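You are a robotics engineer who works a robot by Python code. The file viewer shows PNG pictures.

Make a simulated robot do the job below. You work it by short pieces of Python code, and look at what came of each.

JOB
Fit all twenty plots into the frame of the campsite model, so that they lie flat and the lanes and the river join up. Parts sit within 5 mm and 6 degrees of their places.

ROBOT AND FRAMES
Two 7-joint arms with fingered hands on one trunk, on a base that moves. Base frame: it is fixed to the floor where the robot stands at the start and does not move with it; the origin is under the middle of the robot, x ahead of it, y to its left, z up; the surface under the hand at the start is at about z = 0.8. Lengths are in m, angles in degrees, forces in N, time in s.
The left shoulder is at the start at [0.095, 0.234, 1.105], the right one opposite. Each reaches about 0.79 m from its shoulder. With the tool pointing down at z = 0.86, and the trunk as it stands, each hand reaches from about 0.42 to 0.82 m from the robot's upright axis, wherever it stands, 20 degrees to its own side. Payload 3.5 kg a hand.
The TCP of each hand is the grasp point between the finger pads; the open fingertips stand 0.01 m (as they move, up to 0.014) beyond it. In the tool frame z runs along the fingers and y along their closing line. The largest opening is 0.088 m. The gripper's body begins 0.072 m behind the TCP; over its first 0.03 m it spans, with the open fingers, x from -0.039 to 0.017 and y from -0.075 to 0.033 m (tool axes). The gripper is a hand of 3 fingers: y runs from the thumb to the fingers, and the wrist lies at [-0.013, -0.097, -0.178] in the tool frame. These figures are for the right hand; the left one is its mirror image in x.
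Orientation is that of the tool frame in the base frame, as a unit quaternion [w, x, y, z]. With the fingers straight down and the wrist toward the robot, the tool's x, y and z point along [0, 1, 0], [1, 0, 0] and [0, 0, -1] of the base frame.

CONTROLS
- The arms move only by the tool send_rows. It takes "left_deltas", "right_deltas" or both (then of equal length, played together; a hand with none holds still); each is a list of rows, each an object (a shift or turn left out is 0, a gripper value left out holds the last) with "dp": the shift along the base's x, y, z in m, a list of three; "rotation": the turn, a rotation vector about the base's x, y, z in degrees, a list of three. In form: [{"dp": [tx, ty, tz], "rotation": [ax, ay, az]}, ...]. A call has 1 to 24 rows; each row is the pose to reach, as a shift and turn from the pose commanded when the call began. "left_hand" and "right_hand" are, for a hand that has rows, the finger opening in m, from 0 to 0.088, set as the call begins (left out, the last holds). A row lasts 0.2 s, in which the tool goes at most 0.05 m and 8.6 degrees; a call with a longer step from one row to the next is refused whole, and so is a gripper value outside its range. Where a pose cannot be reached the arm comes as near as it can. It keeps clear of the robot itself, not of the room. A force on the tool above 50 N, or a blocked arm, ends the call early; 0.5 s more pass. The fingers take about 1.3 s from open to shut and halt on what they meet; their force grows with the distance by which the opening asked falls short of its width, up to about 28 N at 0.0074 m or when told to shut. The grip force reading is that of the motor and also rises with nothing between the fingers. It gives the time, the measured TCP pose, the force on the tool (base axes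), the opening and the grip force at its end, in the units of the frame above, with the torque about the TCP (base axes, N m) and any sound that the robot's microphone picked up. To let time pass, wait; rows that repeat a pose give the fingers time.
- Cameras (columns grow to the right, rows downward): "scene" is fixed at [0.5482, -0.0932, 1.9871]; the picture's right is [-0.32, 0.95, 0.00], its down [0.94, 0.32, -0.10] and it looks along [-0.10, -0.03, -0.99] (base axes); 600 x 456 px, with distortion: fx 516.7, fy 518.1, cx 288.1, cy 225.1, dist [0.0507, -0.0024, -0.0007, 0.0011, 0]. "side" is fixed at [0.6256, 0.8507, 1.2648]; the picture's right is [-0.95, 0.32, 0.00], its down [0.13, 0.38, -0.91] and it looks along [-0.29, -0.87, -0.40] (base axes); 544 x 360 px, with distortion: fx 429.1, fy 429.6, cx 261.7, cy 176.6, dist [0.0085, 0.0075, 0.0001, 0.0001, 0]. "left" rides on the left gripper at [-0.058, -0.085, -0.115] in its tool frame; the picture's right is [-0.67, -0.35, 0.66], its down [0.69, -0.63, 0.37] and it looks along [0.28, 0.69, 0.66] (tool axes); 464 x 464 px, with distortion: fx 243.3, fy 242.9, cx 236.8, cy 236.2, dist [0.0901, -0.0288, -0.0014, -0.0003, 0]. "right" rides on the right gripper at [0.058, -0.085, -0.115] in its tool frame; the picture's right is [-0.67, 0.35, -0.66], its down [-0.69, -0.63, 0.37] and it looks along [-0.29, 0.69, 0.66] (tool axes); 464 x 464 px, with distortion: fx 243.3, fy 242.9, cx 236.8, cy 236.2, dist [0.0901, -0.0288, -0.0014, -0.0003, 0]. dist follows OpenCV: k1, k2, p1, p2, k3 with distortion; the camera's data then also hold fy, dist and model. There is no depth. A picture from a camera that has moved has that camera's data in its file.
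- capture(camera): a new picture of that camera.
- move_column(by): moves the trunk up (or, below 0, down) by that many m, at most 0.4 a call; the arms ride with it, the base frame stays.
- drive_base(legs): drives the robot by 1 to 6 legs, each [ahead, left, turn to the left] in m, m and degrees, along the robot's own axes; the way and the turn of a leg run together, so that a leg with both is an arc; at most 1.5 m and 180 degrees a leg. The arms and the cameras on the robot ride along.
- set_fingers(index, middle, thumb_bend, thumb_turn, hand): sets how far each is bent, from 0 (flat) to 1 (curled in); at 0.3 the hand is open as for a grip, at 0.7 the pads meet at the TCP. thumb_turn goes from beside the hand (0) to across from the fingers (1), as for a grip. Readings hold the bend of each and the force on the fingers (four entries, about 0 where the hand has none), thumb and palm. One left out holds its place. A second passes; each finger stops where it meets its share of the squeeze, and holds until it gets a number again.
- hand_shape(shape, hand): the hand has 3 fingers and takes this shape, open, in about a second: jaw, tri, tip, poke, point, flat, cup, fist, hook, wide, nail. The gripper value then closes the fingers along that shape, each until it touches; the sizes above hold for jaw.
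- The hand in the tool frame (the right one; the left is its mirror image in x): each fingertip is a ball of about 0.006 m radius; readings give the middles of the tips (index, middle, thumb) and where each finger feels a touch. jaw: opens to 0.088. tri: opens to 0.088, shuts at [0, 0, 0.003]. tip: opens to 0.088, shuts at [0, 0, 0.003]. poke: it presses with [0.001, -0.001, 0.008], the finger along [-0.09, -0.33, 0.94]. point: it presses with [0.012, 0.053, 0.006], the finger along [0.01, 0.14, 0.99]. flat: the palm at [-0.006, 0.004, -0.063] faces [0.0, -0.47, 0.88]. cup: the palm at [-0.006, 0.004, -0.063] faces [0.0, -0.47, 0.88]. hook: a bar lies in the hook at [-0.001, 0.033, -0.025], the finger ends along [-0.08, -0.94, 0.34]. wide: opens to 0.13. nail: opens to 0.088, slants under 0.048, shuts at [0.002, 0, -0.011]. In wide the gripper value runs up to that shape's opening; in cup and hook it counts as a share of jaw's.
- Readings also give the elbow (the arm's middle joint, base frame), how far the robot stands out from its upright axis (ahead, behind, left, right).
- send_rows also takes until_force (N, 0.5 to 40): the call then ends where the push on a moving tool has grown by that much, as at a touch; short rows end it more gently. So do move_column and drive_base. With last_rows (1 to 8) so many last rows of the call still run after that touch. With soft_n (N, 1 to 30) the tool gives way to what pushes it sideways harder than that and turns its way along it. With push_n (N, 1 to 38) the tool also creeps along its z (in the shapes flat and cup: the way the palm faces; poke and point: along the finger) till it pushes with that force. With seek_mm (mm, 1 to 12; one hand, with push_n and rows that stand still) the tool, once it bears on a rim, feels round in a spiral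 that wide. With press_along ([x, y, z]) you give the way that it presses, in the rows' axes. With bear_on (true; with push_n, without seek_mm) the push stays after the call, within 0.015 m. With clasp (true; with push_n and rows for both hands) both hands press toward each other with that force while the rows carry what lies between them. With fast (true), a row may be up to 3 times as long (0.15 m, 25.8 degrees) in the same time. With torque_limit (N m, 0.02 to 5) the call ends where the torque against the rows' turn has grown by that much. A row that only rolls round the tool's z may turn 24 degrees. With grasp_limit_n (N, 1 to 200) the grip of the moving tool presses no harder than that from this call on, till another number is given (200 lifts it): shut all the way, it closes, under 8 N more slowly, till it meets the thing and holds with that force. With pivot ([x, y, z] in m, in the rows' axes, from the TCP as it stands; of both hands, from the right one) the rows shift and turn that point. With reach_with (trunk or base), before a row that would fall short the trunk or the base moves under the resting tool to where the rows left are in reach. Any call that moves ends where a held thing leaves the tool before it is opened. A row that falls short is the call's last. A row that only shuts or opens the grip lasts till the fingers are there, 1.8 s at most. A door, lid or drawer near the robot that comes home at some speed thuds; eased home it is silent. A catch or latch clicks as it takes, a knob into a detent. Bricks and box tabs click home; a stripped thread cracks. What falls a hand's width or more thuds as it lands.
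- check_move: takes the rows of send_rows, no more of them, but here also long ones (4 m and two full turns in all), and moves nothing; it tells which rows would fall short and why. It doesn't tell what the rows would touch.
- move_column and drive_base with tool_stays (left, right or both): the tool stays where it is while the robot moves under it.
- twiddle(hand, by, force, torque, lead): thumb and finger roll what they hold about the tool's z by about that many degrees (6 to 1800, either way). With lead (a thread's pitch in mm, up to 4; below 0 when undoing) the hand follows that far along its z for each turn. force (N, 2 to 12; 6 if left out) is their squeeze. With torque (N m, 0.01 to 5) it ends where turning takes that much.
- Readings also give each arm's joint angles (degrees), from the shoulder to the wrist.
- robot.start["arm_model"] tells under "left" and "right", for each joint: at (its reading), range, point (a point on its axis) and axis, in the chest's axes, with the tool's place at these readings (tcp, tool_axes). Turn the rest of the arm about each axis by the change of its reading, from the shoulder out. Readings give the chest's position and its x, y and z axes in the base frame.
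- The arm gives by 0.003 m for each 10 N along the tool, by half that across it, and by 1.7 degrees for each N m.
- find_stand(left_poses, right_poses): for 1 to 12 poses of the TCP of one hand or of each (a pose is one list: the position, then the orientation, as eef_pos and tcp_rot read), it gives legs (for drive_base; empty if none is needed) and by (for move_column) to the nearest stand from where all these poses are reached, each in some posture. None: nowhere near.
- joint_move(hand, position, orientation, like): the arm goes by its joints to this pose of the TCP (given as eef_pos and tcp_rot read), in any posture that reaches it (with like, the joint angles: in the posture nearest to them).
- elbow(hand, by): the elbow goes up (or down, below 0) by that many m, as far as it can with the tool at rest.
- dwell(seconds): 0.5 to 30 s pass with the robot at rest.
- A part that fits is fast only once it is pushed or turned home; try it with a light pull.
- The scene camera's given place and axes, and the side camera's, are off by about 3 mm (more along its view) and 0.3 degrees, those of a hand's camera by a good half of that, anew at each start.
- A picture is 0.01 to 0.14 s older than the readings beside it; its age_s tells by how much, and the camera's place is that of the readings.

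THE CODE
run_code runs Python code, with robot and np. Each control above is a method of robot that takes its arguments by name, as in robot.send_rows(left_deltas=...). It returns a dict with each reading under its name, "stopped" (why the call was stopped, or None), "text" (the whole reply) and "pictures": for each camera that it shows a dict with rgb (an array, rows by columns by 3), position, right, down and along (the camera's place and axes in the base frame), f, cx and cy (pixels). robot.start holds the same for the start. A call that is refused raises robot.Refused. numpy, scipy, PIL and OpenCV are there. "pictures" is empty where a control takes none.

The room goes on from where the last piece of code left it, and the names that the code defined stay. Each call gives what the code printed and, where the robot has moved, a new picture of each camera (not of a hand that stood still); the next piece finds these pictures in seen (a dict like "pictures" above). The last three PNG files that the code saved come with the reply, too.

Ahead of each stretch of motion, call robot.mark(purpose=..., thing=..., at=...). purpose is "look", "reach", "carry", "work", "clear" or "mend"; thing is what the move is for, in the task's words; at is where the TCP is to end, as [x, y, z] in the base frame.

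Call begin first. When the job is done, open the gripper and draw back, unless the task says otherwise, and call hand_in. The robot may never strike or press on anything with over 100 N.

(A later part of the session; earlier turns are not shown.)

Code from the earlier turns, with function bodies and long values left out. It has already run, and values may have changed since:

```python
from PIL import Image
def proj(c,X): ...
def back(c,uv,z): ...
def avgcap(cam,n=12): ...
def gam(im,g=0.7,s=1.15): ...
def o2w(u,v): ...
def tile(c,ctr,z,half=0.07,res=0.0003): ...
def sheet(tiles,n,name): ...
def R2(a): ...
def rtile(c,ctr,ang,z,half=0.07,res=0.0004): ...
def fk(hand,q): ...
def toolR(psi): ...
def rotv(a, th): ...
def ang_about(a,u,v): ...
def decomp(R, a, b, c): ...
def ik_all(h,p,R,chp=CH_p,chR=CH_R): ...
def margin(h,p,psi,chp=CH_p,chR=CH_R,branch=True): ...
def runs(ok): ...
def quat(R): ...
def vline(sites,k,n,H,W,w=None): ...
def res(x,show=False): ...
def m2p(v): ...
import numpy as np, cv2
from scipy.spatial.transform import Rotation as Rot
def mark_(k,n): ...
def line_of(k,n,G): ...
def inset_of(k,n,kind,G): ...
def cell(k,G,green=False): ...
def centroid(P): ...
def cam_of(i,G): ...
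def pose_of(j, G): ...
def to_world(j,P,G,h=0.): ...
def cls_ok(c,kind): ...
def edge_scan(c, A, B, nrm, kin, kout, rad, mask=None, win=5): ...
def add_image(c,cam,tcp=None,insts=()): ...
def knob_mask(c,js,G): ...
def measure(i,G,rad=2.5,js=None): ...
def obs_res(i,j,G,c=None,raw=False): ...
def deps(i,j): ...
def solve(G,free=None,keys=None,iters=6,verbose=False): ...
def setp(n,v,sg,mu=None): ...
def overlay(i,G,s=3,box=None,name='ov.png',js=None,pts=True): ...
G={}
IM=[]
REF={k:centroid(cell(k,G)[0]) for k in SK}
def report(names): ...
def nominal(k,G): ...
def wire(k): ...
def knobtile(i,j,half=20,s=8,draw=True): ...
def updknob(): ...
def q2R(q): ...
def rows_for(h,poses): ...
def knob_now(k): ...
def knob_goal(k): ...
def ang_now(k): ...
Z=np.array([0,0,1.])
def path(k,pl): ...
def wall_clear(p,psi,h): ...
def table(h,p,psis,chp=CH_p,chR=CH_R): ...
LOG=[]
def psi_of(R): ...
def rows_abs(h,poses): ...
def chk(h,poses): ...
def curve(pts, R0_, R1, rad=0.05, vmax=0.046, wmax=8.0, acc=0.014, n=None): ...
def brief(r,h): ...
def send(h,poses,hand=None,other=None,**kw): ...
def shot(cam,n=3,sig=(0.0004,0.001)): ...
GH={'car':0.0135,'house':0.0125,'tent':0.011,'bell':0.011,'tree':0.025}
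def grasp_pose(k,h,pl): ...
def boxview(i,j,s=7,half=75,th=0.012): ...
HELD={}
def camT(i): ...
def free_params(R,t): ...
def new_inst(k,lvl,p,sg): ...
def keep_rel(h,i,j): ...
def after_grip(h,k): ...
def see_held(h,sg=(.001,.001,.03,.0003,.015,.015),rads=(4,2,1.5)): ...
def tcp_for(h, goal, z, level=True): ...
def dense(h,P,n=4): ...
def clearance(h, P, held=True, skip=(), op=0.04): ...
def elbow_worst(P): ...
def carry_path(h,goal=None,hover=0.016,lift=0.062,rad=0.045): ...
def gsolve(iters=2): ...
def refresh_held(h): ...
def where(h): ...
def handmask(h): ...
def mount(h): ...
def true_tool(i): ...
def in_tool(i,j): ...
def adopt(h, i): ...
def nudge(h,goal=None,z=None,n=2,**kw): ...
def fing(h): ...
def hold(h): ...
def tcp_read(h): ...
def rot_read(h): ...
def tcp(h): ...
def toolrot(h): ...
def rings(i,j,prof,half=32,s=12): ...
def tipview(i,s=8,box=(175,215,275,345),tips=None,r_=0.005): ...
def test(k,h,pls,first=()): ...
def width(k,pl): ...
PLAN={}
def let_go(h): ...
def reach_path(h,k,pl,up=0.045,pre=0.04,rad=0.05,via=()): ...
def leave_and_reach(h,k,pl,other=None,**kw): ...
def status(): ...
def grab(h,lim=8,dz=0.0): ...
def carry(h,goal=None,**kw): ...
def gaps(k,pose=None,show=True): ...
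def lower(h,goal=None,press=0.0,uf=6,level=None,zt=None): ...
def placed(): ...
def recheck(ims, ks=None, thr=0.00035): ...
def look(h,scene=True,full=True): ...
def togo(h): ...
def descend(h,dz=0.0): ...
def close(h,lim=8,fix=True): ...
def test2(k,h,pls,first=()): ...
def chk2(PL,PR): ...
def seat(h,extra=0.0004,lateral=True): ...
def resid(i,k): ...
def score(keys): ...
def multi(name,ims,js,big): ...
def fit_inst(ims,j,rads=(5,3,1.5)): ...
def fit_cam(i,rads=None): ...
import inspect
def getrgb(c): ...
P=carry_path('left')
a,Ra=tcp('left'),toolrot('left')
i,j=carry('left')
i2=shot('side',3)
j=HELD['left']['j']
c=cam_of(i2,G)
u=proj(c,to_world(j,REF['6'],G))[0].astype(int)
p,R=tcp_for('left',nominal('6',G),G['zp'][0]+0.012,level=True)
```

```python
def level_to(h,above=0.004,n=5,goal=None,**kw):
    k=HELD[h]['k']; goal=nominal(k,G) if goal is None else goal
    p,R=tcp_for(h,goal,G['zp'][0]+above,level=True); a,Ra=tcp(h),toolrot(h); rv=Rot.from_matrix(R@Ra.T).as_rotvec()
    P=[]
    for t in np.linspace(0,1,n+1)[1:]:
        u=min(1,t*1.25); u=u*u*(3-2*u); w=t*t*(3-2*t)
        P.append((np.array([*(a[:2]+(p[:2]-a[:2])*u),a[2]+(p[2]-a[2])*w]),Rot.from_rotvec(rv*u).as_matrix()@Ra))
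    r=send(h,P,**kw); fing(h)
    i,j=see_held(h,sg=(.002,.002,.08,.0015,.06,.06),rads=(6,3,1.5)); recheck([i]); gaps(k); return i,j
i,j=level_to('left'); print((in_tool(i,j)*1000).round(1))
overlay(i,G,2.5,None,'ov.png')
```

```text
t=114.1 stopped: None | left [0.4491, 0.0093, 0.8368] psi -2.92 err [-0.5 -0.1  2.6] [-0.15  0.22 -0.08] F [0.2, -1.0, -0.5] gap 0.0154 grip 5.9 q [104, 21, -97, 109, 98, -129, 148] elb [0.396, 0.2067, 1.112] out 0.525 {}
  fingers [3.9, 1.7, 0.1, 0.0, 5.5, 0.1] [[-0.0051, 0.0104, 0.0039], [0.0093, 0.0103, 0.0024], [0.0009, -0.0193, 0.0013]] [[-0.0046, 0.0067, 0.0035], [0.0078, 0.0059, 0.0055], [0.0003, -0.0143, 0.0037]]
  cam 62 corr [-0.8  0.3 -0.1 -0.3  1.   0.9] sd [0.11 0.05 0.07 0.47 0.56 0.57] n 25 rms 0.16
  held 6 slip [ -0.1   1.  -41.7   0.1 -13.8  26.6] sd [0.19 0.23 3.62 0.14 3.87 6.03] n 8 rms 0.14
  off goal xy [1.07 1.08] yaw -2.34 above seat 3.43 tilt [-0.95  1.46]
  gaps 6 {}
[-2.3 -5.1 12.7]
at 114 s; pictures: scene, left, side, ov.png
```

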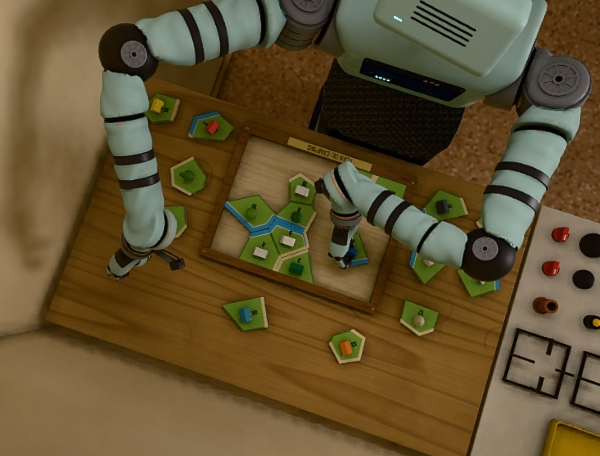

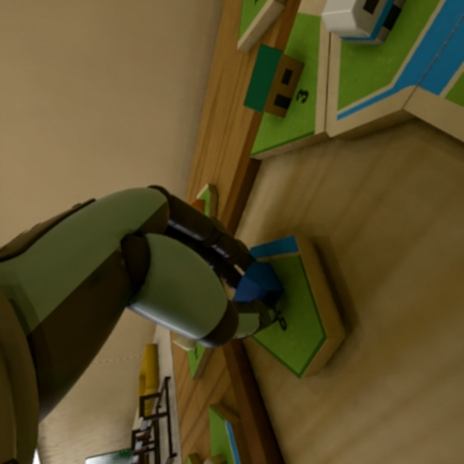

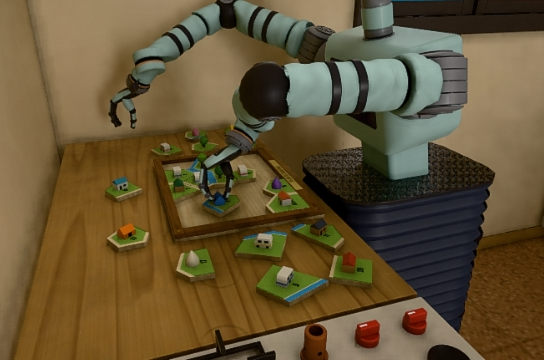

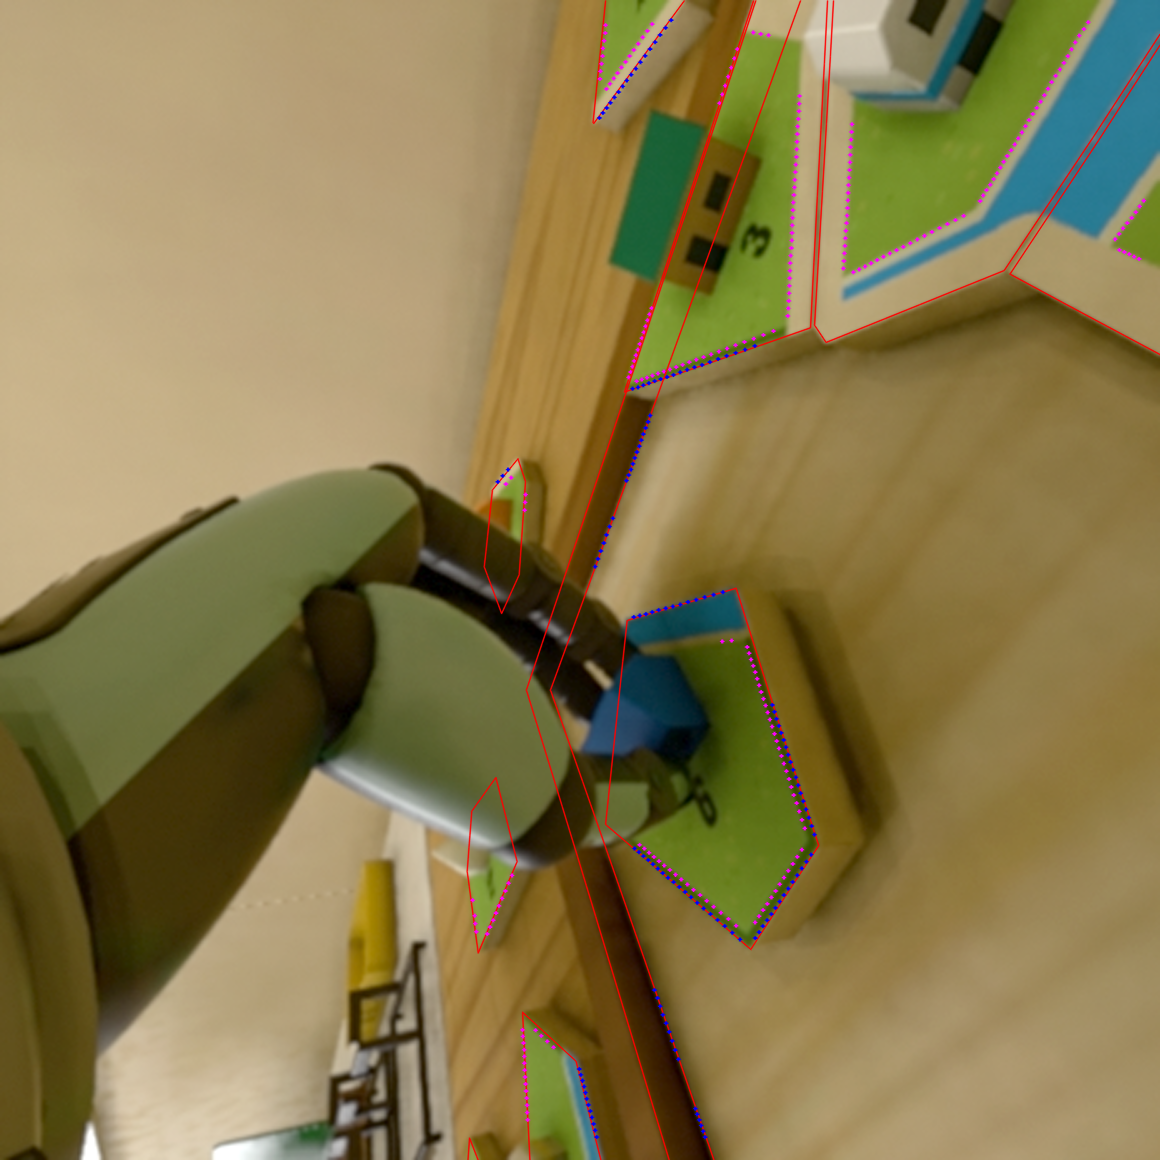

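```python
p,R=tcp_for('left',nominal('6',G),G['zp'][0]-0.0003,level=True); a=tcp('left'); dz=a[2]-p[2]
r=send('left',[(np.array([p[0],p[1],a[2]-dz*f]),R) for f in(0.1,0.45,0.85,1.0)],until_force=9); fing('left')
i,j=see_held('left',sg=(.002,.002,.08,.0015,.06,.06),rads=(6,3,1.5)); recheck([i]); print((in_tool(i,j)*1000).round(1))
```

```text
t=115.1 stopped: None | left [0.4471, 0.0085, 0.8335] psi -0.38 err [-1.2 -0.1  2.8] [-0.03  0.28  0.22] F [0.2, -0.3, 0.4] gap 0.0146 grip 5.8 q [105, 19, -99, 107, 102, -130, 153] elb [0.3938, 0.1938, 1.1153] out 0.525 {}
  fingers [4.1, 1.4, 0.0, 0.0, 5.5, 0.1] [[-0.0051, 0.0104, 0.0039], [0.0093, 0.0103, 0.0024], [0.0002, -0.0192, 0.0025]] [[-0.0045, 0.0069, 0.0025], [0.0071, 0.0056, 0.0052], [-0.0001, -0.0148, 0.0025]]
  cam 63 corr [-0.2 -0.3 -0.3 -0.1  1.5 -0.3] sd [0.12 0.04 0.07 0.53 0.6  0.65] n 23 rms 0.18
  held 6 slip [ 0.2  0.1  2.  -0.4 -0.9 -9.3] sd [0.19 0.26 4.01 0.14 4.15 6.34] n 7 rms 0.08
  off goal xy [0.44 0.05] yaw 0.35 above seat -0.11 tilt [ 0.16 -0.49]
[-2.4 -5.  13.1]
at 115 s; pictures: scene, side
```

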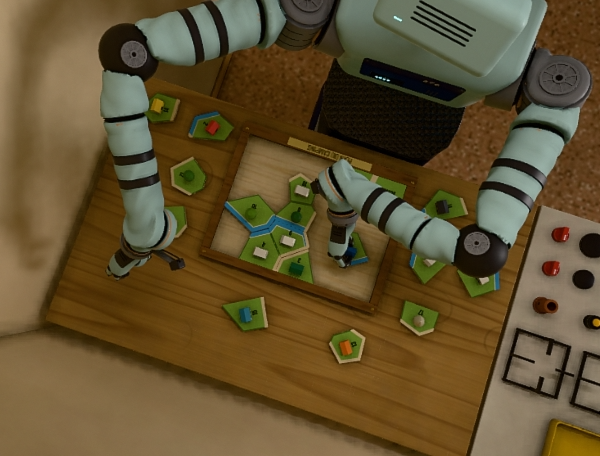

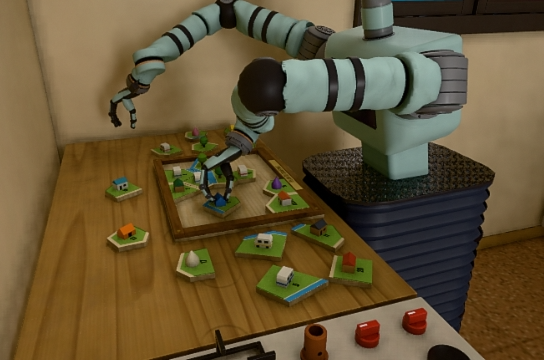

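```python
adopt('left',i); GH['tent']=0.0106
print(test2('13','left',[0]))
r=leave_and_reach('left','13',0)
ims=look('left'); togo('left')
```

```text
13 left 0 pick psi -54 wrist dist [0.522 0.341] every row is in reach
None
13 every row is in reach (0.0799, '3') 
t=119.6 stopped: None | left [0.6455, 0.0689, 0.8467] psi -53.75 err [-1.6  1.4  2.6] [0.23 0.09 0.05] F [0.5, 0.1, 0.1] gap 0.0389 grip 0.1 q [79, 40, -60, 70, 100, -62, 5] elb [0.3709, 0.3313, 1.0352] out 0.525 {}
  cam 64 corr [-0.1 -0.4  0.  -0.6  0.1 -1. ] sd [0.1  0.06 0.2  0.94 1.41 0.56] n 14 rms 0.15
 3:(0.3,-0.2,-0.1°) 4:(0.3,0.1,-0.2°) 6:(0.1,-0.5,0.7°) 8:(0.4,-0.2,-0.0°) 9:(0.0,-0.4,-0.5°) 10:(-0.7,-0.5,1.3°) 16:(0.0,0.6,0.1°) 18:(0.1,-1.0,-0.9°)
  to go (tool axes, mm) [ 0.5  1.2 23.6] turn [0.1 0.2 0. ]
at 120 s; pictures: scene, left, side
```

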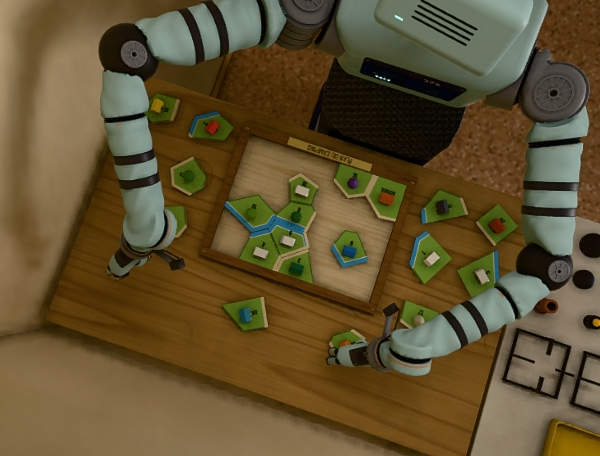

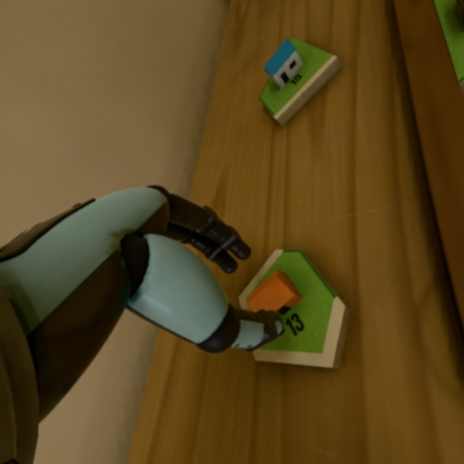

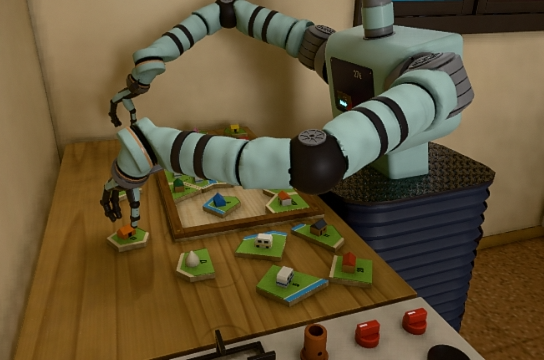

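```python
d=descend('left')
assert np.abs(d).max()<0.003
i,j=close('left')
overlay(i,G,4,(180,180,400,420),'ov.png')
```

```text
t=120.9 stopped: None | left [0.6459, 0.0669, 0.8224] psi -53.75 err [-2.3  0.1  1.9] [ 0.12 -0.15  0.04] F [-0.3, 0.2, -0.6] gap 0.0389 grip 0.2 q [78, 38, -61, 68, 98, -60, 3] elb [0.3683, 0.33, 1.0229] out 0.525 {}
  cam 66 corr [ 0.5 -0.2  0.   0.7 -0.2  0.1] sd [0.07 0.05 0.13 0.68 1.34 0.54] n 17 rms 0.11
  to go (tool axes, mm) [ 0.7 -0.8 -0.6] turn [0.1 0.2 0. ]
t=122.3 stopped: None | left [0.6472, 0.0672, 0.8228] psi -53.89 err [-1.1 -0.6  1.7] [-0.12  0.1  -0.12] F [-0.5, 0.5, -0.7] gap 0.0175 grip 7.9 q [78, 38, -60, 68, 99, -60, 2] elb [0.3683, 0.33, 1.0229] out 0.525 {}
  fingers [2.6, 1.7, 0.0, 0.0, 4.6, 0.1] [[-0.0051, 0.0154, 0.003], [0.0089, 0.0156, 0.0029], [0.0, -0.0162, 0.0034]] [[-0.0054, 0.0111, 0.0031], [0.009, 0.011, 0.0045], [0.0008, -0.0114, 0.0034]]
  cam 67 corr [ 0.5  0.  -0.5 -0.1 -0.2 -0.5] sd [0.18 0.33 0.31 1.32 1.41 1.17] n 7 rms 0.12
  held 13 moved [ 0.5 -1.2] turn 0.65 dz -0.07 tilt [-0.26 -0.01] sd [0.13 0.06 4.06 0.19 4.47 5.26] n 7 rms 0.09 knob in tool [ 2.  -1.2 10.5]
at 122 s; pictures: scene, left, side, ov.png
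```

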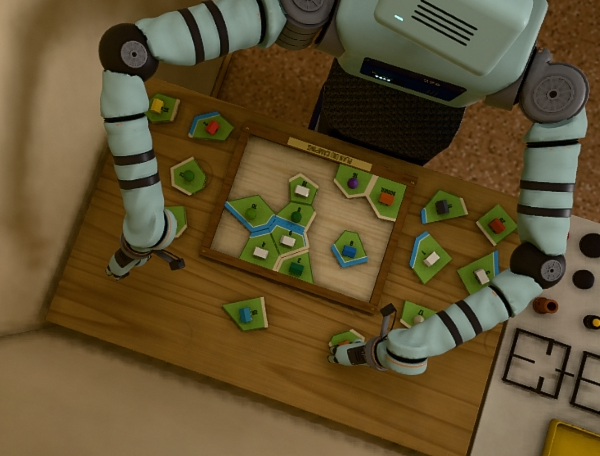

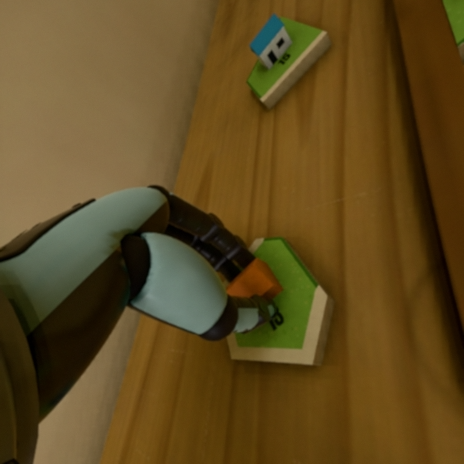

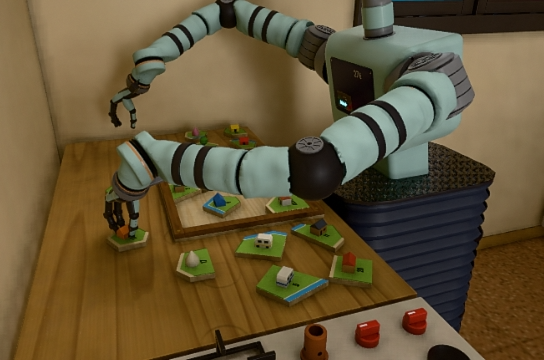

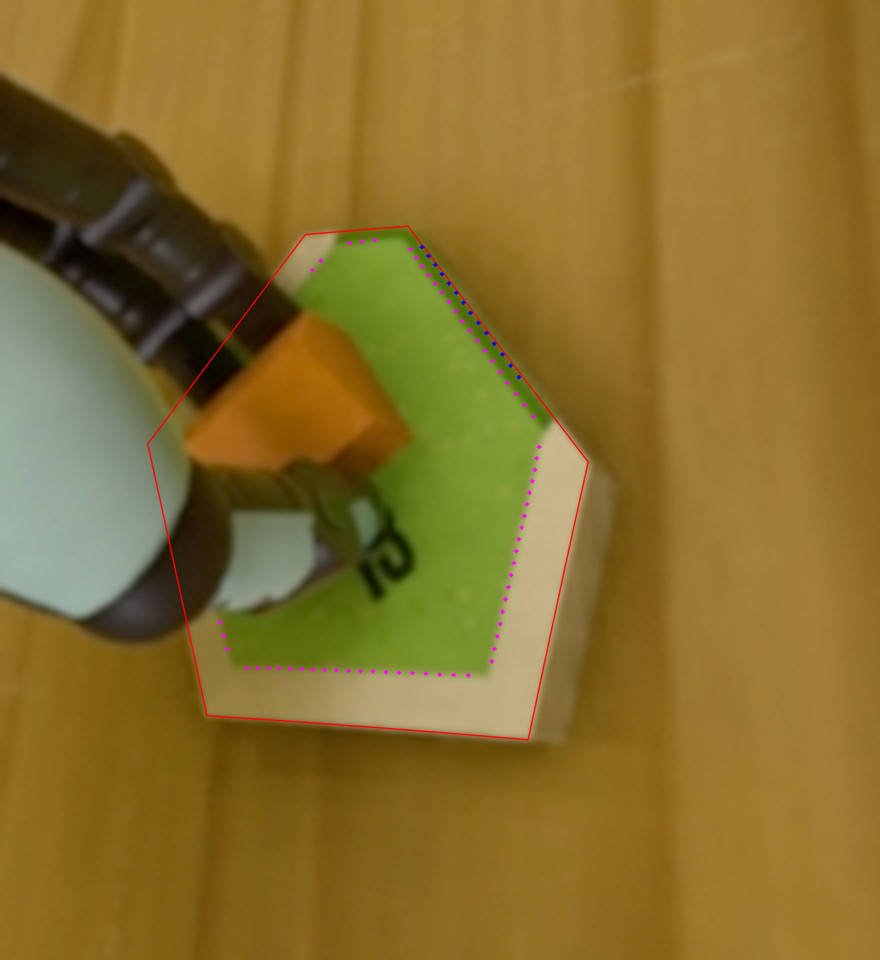

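```python
i,j=carry('left'); print((in_tool(i,j)*1000).round(1))
overlay(i,G,2.5,None,'ov.png')
```

```text
13 (0.0158, '16')  every row is in reach
t=125.7 stopped: None | left [0.3525, -0.0668, 0.8519] psi -0.81 err [-1.4  1.4  3.6] [-0.11 -0.03 -0.23] F [-0.6, 0.3, -0.3] gap 0.0174 grip 7.9 q [106, 18, -92, 122, 93, -118, 169] elb [0.3912, 0.1837, 1.1197] out 0.525 {}
  fingers [4.2, 3.7, 0.0, 0.1, 8.0, 0.0] [[-0.0051, 0.0154, 0.003], [0.0089, 0.0156, 0.0029], [0.0014, -0.0145, 0.0015]] [[-0.0046, 0.0107, 0.0036], [0.0091, 0.0111, 0.0034], [-0.0002, -0.0117, 0.0018]]
  cam 68 corr [-0.9 -0.8  1.3 -0.2 -1.  -0.2] sd [0.04 0.03 0.05 0.26 0.38 0.26] n 53 rms 0.19
  held 13 slip [  0.2  -0.2 -11.4   0.3 -24.3  17.5] sd [0.14 0.12 4.3  0.25 5.15 5.89] n 7 rms 0.07
  off goal xy [1.15 1.91] yaw -0.85 above seat 20.23 tilt [-1.39  0.81]
 3:(0.3,-0.2,-0.1°) 4:(0.4,0.1,-0.1°) 6:(0.1,-0.6,0.7°) 8:(0.4,-0.2,-0.1°) 9:(-0.0,-0.4,-0.4°) 10:(-0.7,-0.5,1.3°) 16:(-0.0,0.5,0.2°) 18:(0.4,-0.8,-1.0°)
  off goal xy [1.23 1.92] yaw -0.86 above seat 20.14 tilt [-1.4   0.81]
  gaps 13 {'16': [1.1, 1.3], '8': [1.4, 1.3], '18': [2.1, 1.3]}
[ 1.7 -1.1 10.4]
at 126 s; pictures: scene, left, side, ov.png
```

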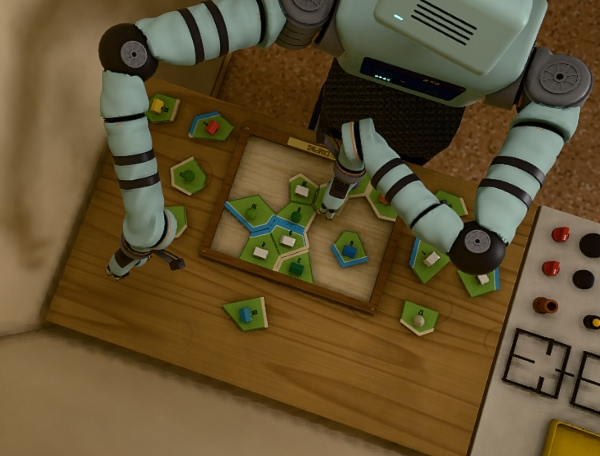

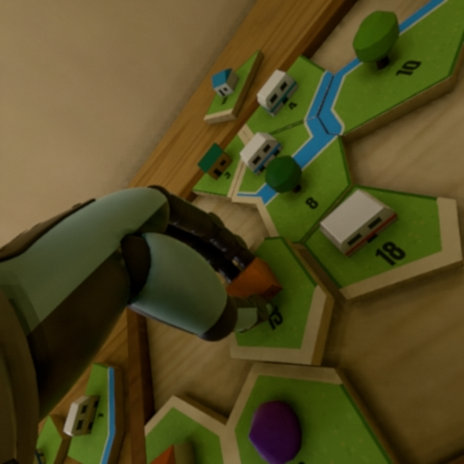

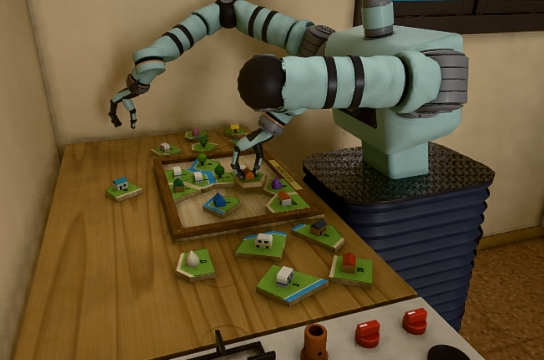

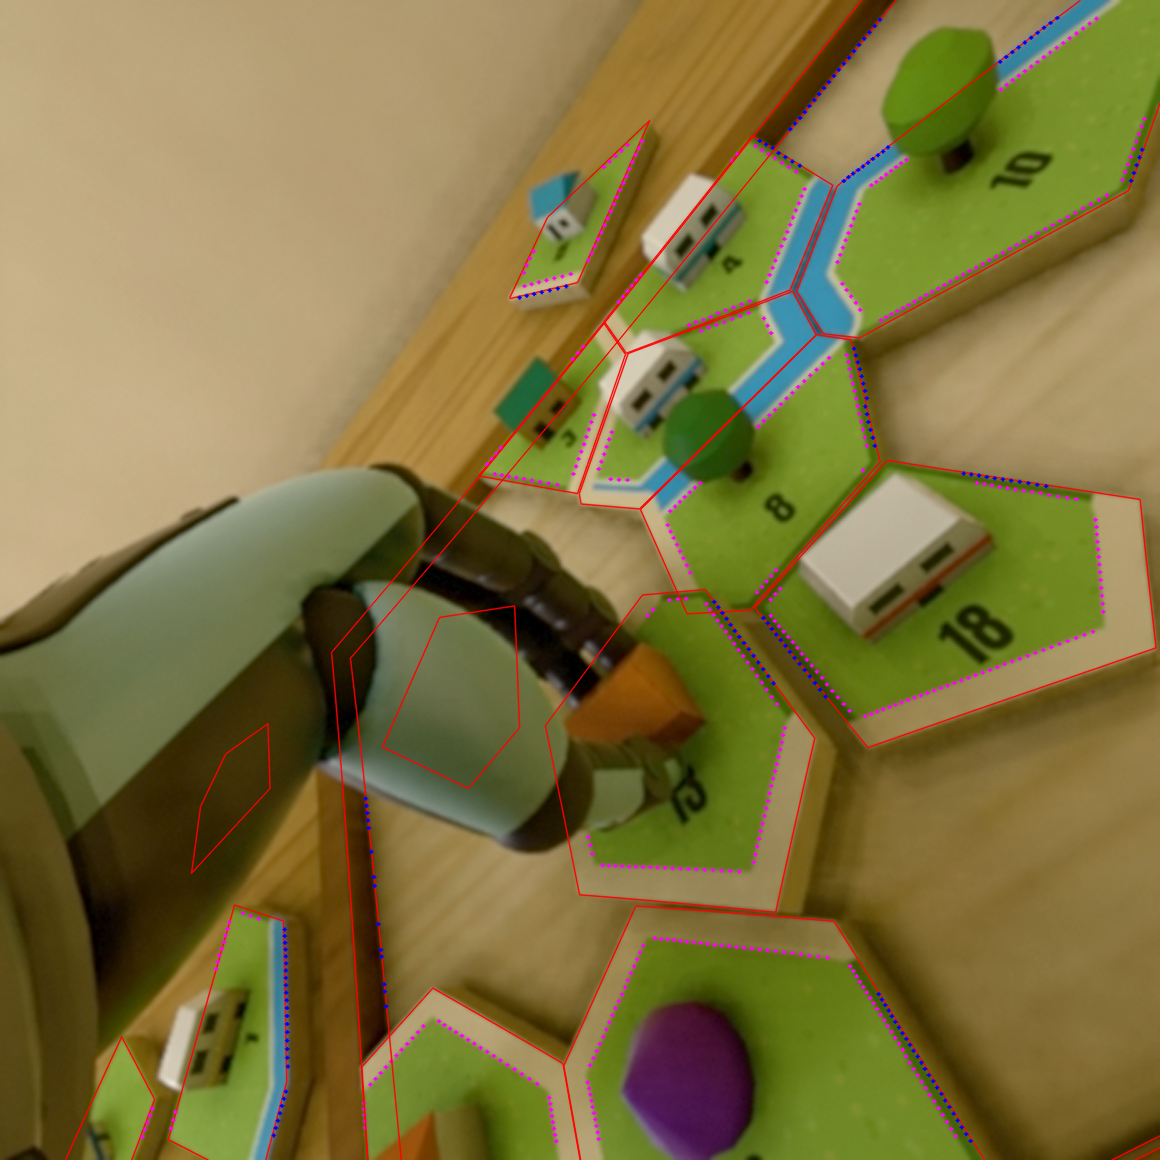

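```python
p,R=tcp_for('left',nominal('13',G),G['zp'][0]-0.0005,level=True); t=chk('left',[(p+Z*0.018,R),(p+Z*0.009,R),(p,R)]); print(t); assert t.startswith('every')
i,j=lower('left'); print((in_tool(i,j)*1000).round(1))
```

```text
every row is in reach
t=127.3 stopped: None | left [0.3507, -0.0689, 0.8295] psi -0.01 err [-1.8  1.3  1.8] [ 0.1   0.11 -0.28] F [1.3, -0.1, 2.1] gap 0.0177 grip 8.2 q [105, 14, -95, 119, 92, -118, 170] elb [0.3887, 0.1733, 1.1096] out 0.525 {}
  fingers [5.1, 3.6, 0.0, 0.1, 7.7, 0.0] [[-0.0044, 0.0154, 0.0028], [0.0089, 0.0156, 0.0029], [0.0001, -0.0151, 0.0023]] [[-0.0042, 0.0114, 0.0032], [0.0088, 0.0114, 0.0043], [0.0014, -0.0108, 0.002]]
  cam 69 corr [-0.5  0.3 -1.2  0.5  0.7  0.6] sd [0.04 0.03 0.04 0.26 0.36 0.25] n 50 rms 0.15
  held 13 slip [ 0.1  0.2 10.9  0.2 -5.4 -5.7] sd [0.14 0.13 4.29 0.25 5.17 5.9 ] n 7 rms 0.07
  off goal xy [-0.08 -1.11] yaw 0.61 above seat -0.12 tilt [-0.37 -0.15]
  gaps 13 {'16': [2.0, 1.6], '8': [0.8, 0.6], '18': [1.3, -0.0]}
[ 2.  -0.9 10.2]
at 127 s; pictures: scene, left, side
```

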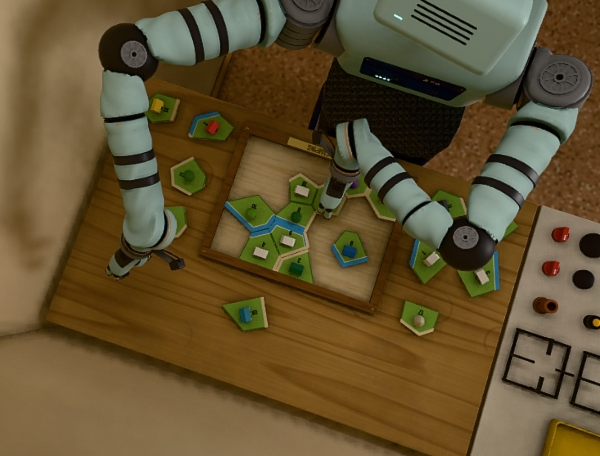

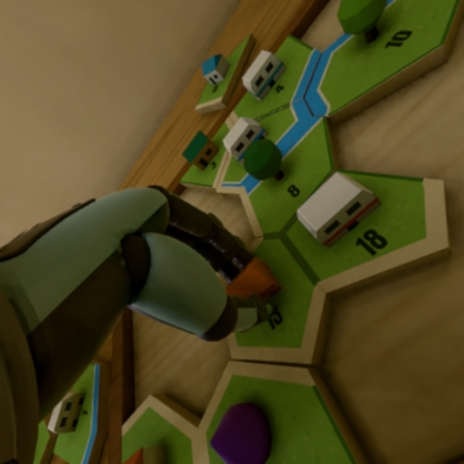

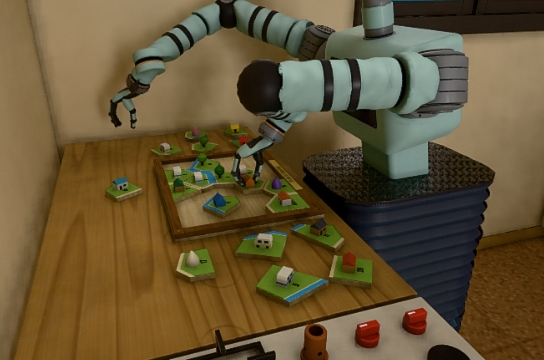

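```python
adopt('left',i)
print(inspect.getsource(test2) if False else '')
test2('17','left',[-30,-45,-60,-75])
for L in LOG:
    pass
print(PLAN)
# look at the bell's shape in the last pictures
im=gam(IM[68]['rgb'])[380:464,220:330]; Image.fromarray(cv2.resize(im,None,fx=8,fy=8,interpolation=cv2.INTER_CUBIC)).save('b.png')
```

```text
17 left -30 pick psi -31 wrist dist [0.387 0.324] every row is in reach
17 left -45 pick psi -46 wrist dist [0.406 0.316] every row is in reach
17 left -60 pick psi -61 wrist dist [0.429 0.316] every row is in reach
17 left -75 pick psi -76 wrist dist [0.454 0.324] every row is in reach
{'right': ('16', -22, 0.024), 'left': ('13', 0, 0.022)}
at 127 s; pictures: scene, side, b.png
```

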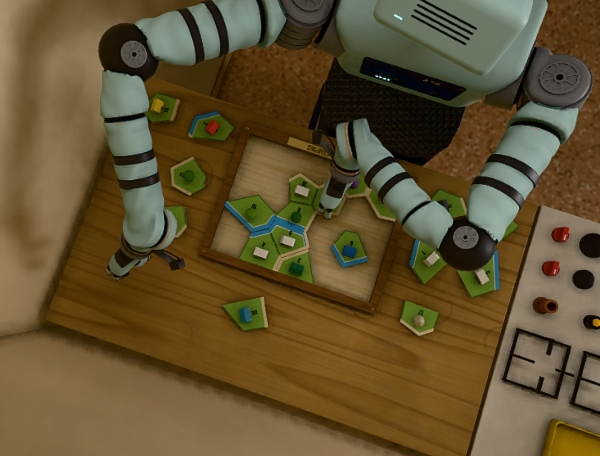

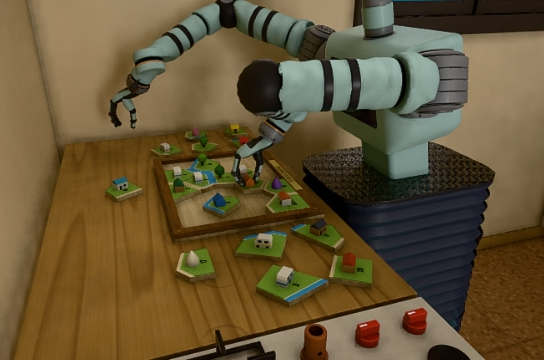

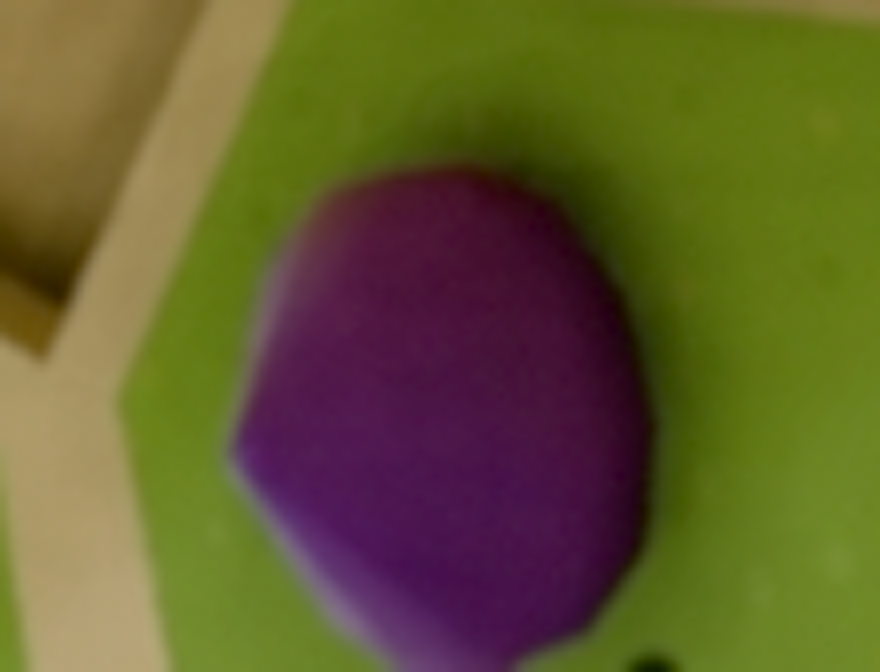

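```python
GH['bell']=0.0103
r=leave_and_reach('left','17',-50)
ims=look('left'); togo('left')
```

```text
13 every row is in reach (0.0317, '6') 
t=132.2 stopped: None | left [0.5381, 0.2043, 0.8464] psi -50.99 err [-2.6 -0.4  2.6] [ 0.03 -0.03  0.12] F [0.1, -0.3, 0.5] gap 0.0403 grip 0.1 q [75, 74, -72, 105, 101, -46, 8] elb [0.2765, 0.4745, 1.0963] out 0.524 {}
  cam 70 corr [ 0.4  0.4  0.3 -0.1  0.7 -0.4] sd [0.07 0.05 0.12 0.54 0.78 0.36] n 26 rms 0.21
 3:(0.3,-0.2,-0.1°) 4:(0.4,0.1,-0.1°) 6:(-0.2,-0.5,0.5°) 8:(0.4,-0.2,-0.2°) 9:(-0.0,-0.5,-0.5°) 10:(-0.7,-0.5,1.3°) 13:(-0.2,-1.3,1.0°) 16:(-0.0,0.6,0.1°) 18:(0.4,-0.9,-0.8°)
  to go (tool axes, mm) [ 0.8  0.3 23.9] turn [ 0.   0.1 -0.3]
at 132 s; pictures: scene, left, side
```

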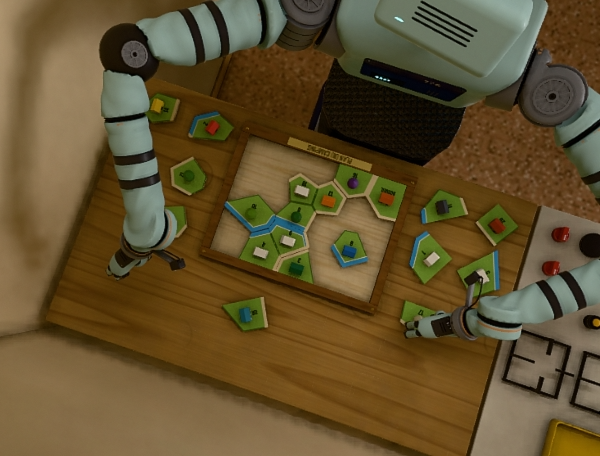

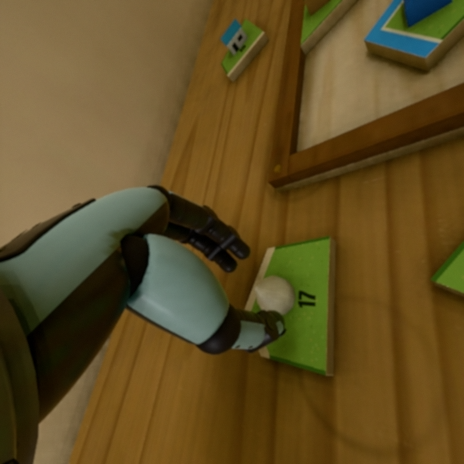

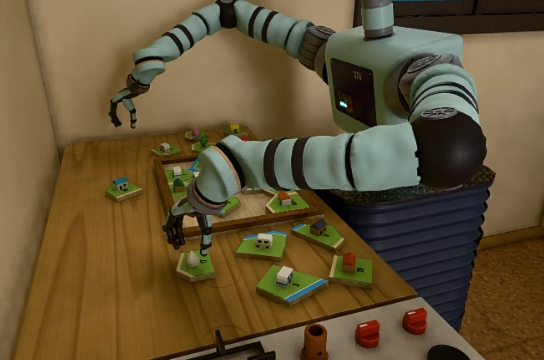

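```python
d=descend('left')
assert np.abs(d).max()<0.003
i,j=close('left')
overlay(i,G,4,(180,180,400,420),'ov.png')
```

```text
t=133.2 stopped: None | left [0.5406, 0.2054, 0.8219] psi -51.46 err [-1.   0.4  2. ] [ 0.08  0.05 -0.  ] F [0.5, -0.3, -0.6] gap 0.0403 grip 0.1 q [72, 73, -72, 103, 99, -44, 5] elb [0.2787, 0.4732, 1.082] out 0.524 {}
  cam 72 corr [-0.1  0.4  0.4  0.9  2.5  0.4] sd [0.05 0.05 0.11 0.54 0.88 0.38] n 19 rms 0.10
  to go (tool axes, mm) [-0.4  0.2 -0.2] turn [-0.   0.1  0.2]
t=134.8 stopped: None | left [0.5406, 0.2054, 0.8219] psi -51.46 err [-1.   0.4  2. ] [ 0.08  0.05 -0.  ] F [-0.1, 0.2, 0.2] gap 0.0198 grip 7.9 q [72, 73, -72, 104, 99, -44, 5] elb [0.2787, 0.4732, 1.082] out 0.524 {}
  fingers [4.3, 2.2, 0.0, 0.1, 6.5, 0.0] [[-0.0052, 0.0156, 0.0029], [0.0105, 0.0136, 0.0029], [0.0, -0.0173, 0.0016]] [[-0.0042, 0.0124, 0.0027], [0.0071, 0.0101, 0.0029], [-0.0007, -0.0118, 0.0021]]
  cam 73 corr [-0.1  0.4  0.6  1.6  1.7  0.4] sd [0.06 0.08 0.23 0.91 1.07 0.43] n 13 rms 0.11
  held 17 moved [ 0.2 -0.3] turn 0.60 dz 0.16 tilt [-0.02 -0.33] sd [0.14 0.06 3.38 0.17 5.   4.9 ] n 7 rms 0.06 knob in tool [ 0.6 -0.5  9.9]
at 135 s; pictures: scene, left, side, ov.png
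```

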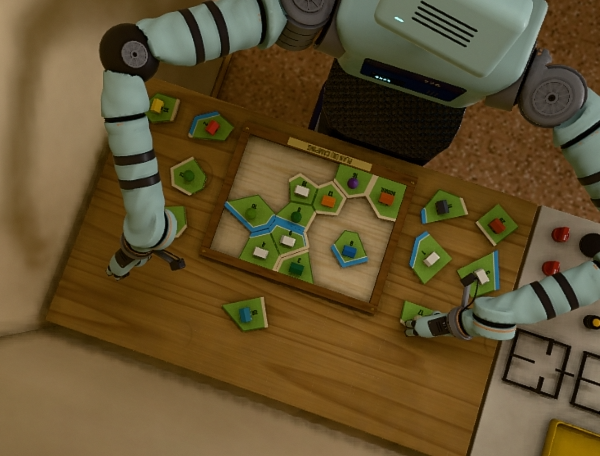

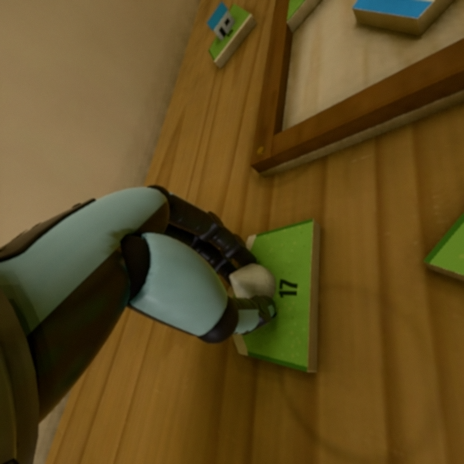

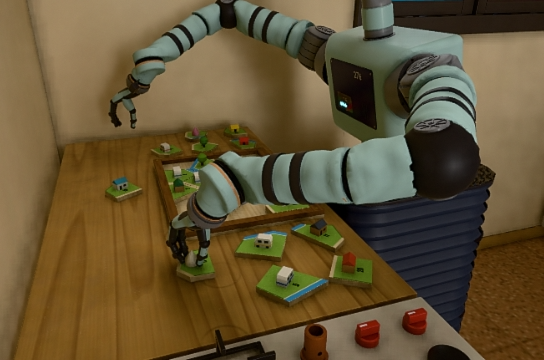

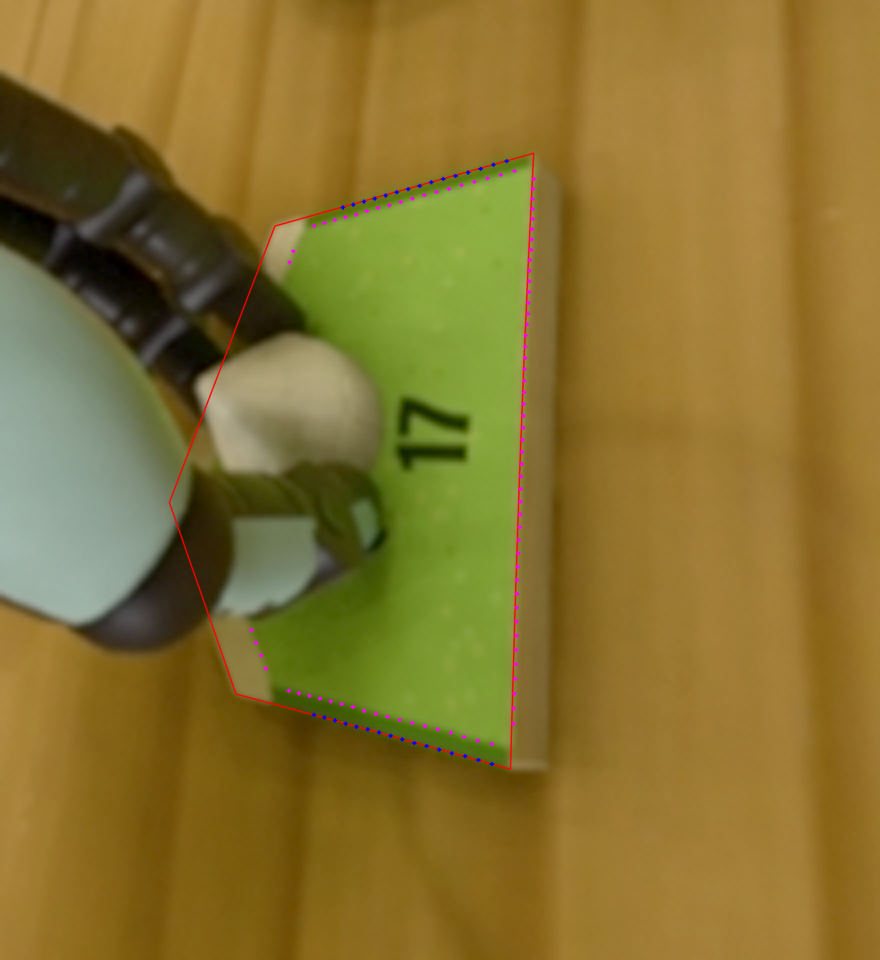

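```python
i,j=carry('left'); print((in_tool(i,j)*1000).round(1))
overlay(i,G,2.5,None,'ov.png')
```

```text
15 (0.0208, '18')  every row is in reach
t=138.7 stopped: None | left [0.2902, -0.1134, 0.8492] psi -50.85 err [-2.2 -0.6  2.3] [-0.    0.27 -0.14] F [0.1, 0.5, -1.1] gap 0.0187 grip 8.2 q [94, 19, -86, 128, 67, -93, 112] elb [0.3905, 0.2075, 1.0683] out 0.525 {}
  fingers [5.4, 1.9, 0.1, 0.0, 6.5, 0.0] [[-0.0052, 0.0156, 0.0029], [0.0084, 0.0121, 0.0029], [-0.0004, -0.0163, 0.0023]] [[-0.0037, 0.0118, 0.0026], [0.0061, 0.0085, 0.0031], [-0.0011, -0.0122, 0.0016]]
  cam 74 corr [ 0.8  0.   0.5  0.9 -0.6 -1.3] sd [0.07 0.06 0.1  0.33 0.55 0.37] n 40 rms 0.15
  held 17 slip [ -1.7  -1.3 -10.   -1.9  45.1 -37.8] sd [ 0.24  0.06  5.13  0.49 13.07  6.76] n 6 rms 0.07
  off goal xy [-2.03 -4.06] yaw -0.70 above seat 16.48 tilt [ 2.47 -2.36]
 3:(0.3,-0.3,-0.1°) 4:(0.4,0.1,-0.1°) 6:(-0.2,-0.4,0.5°) 8:(0.4,-0.2,-0.2°) 9:(-0.0,-0.5,-0.5°) 10:(-0.7,-0.5,1.3°) 13:(-0.2,-1.4,0.7°) 16:(-0.1,0.6,0.1°) 18:(0.4,-0.9,-0.8°)
  off goal xy [-2.04 -4.09] yaw -0.68 above seat 16.50 tilt [ 2.5  -2.35]
  gaps 17 {'B': [0.7, 0.7], '16': [1.4, 1.5], '13': [-0.5, -0.0], '18': [1.9, 1.2]}
[-1.7 -0.6 11.5]
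at 139 s; pictures: scene, left, side, ov.png
```

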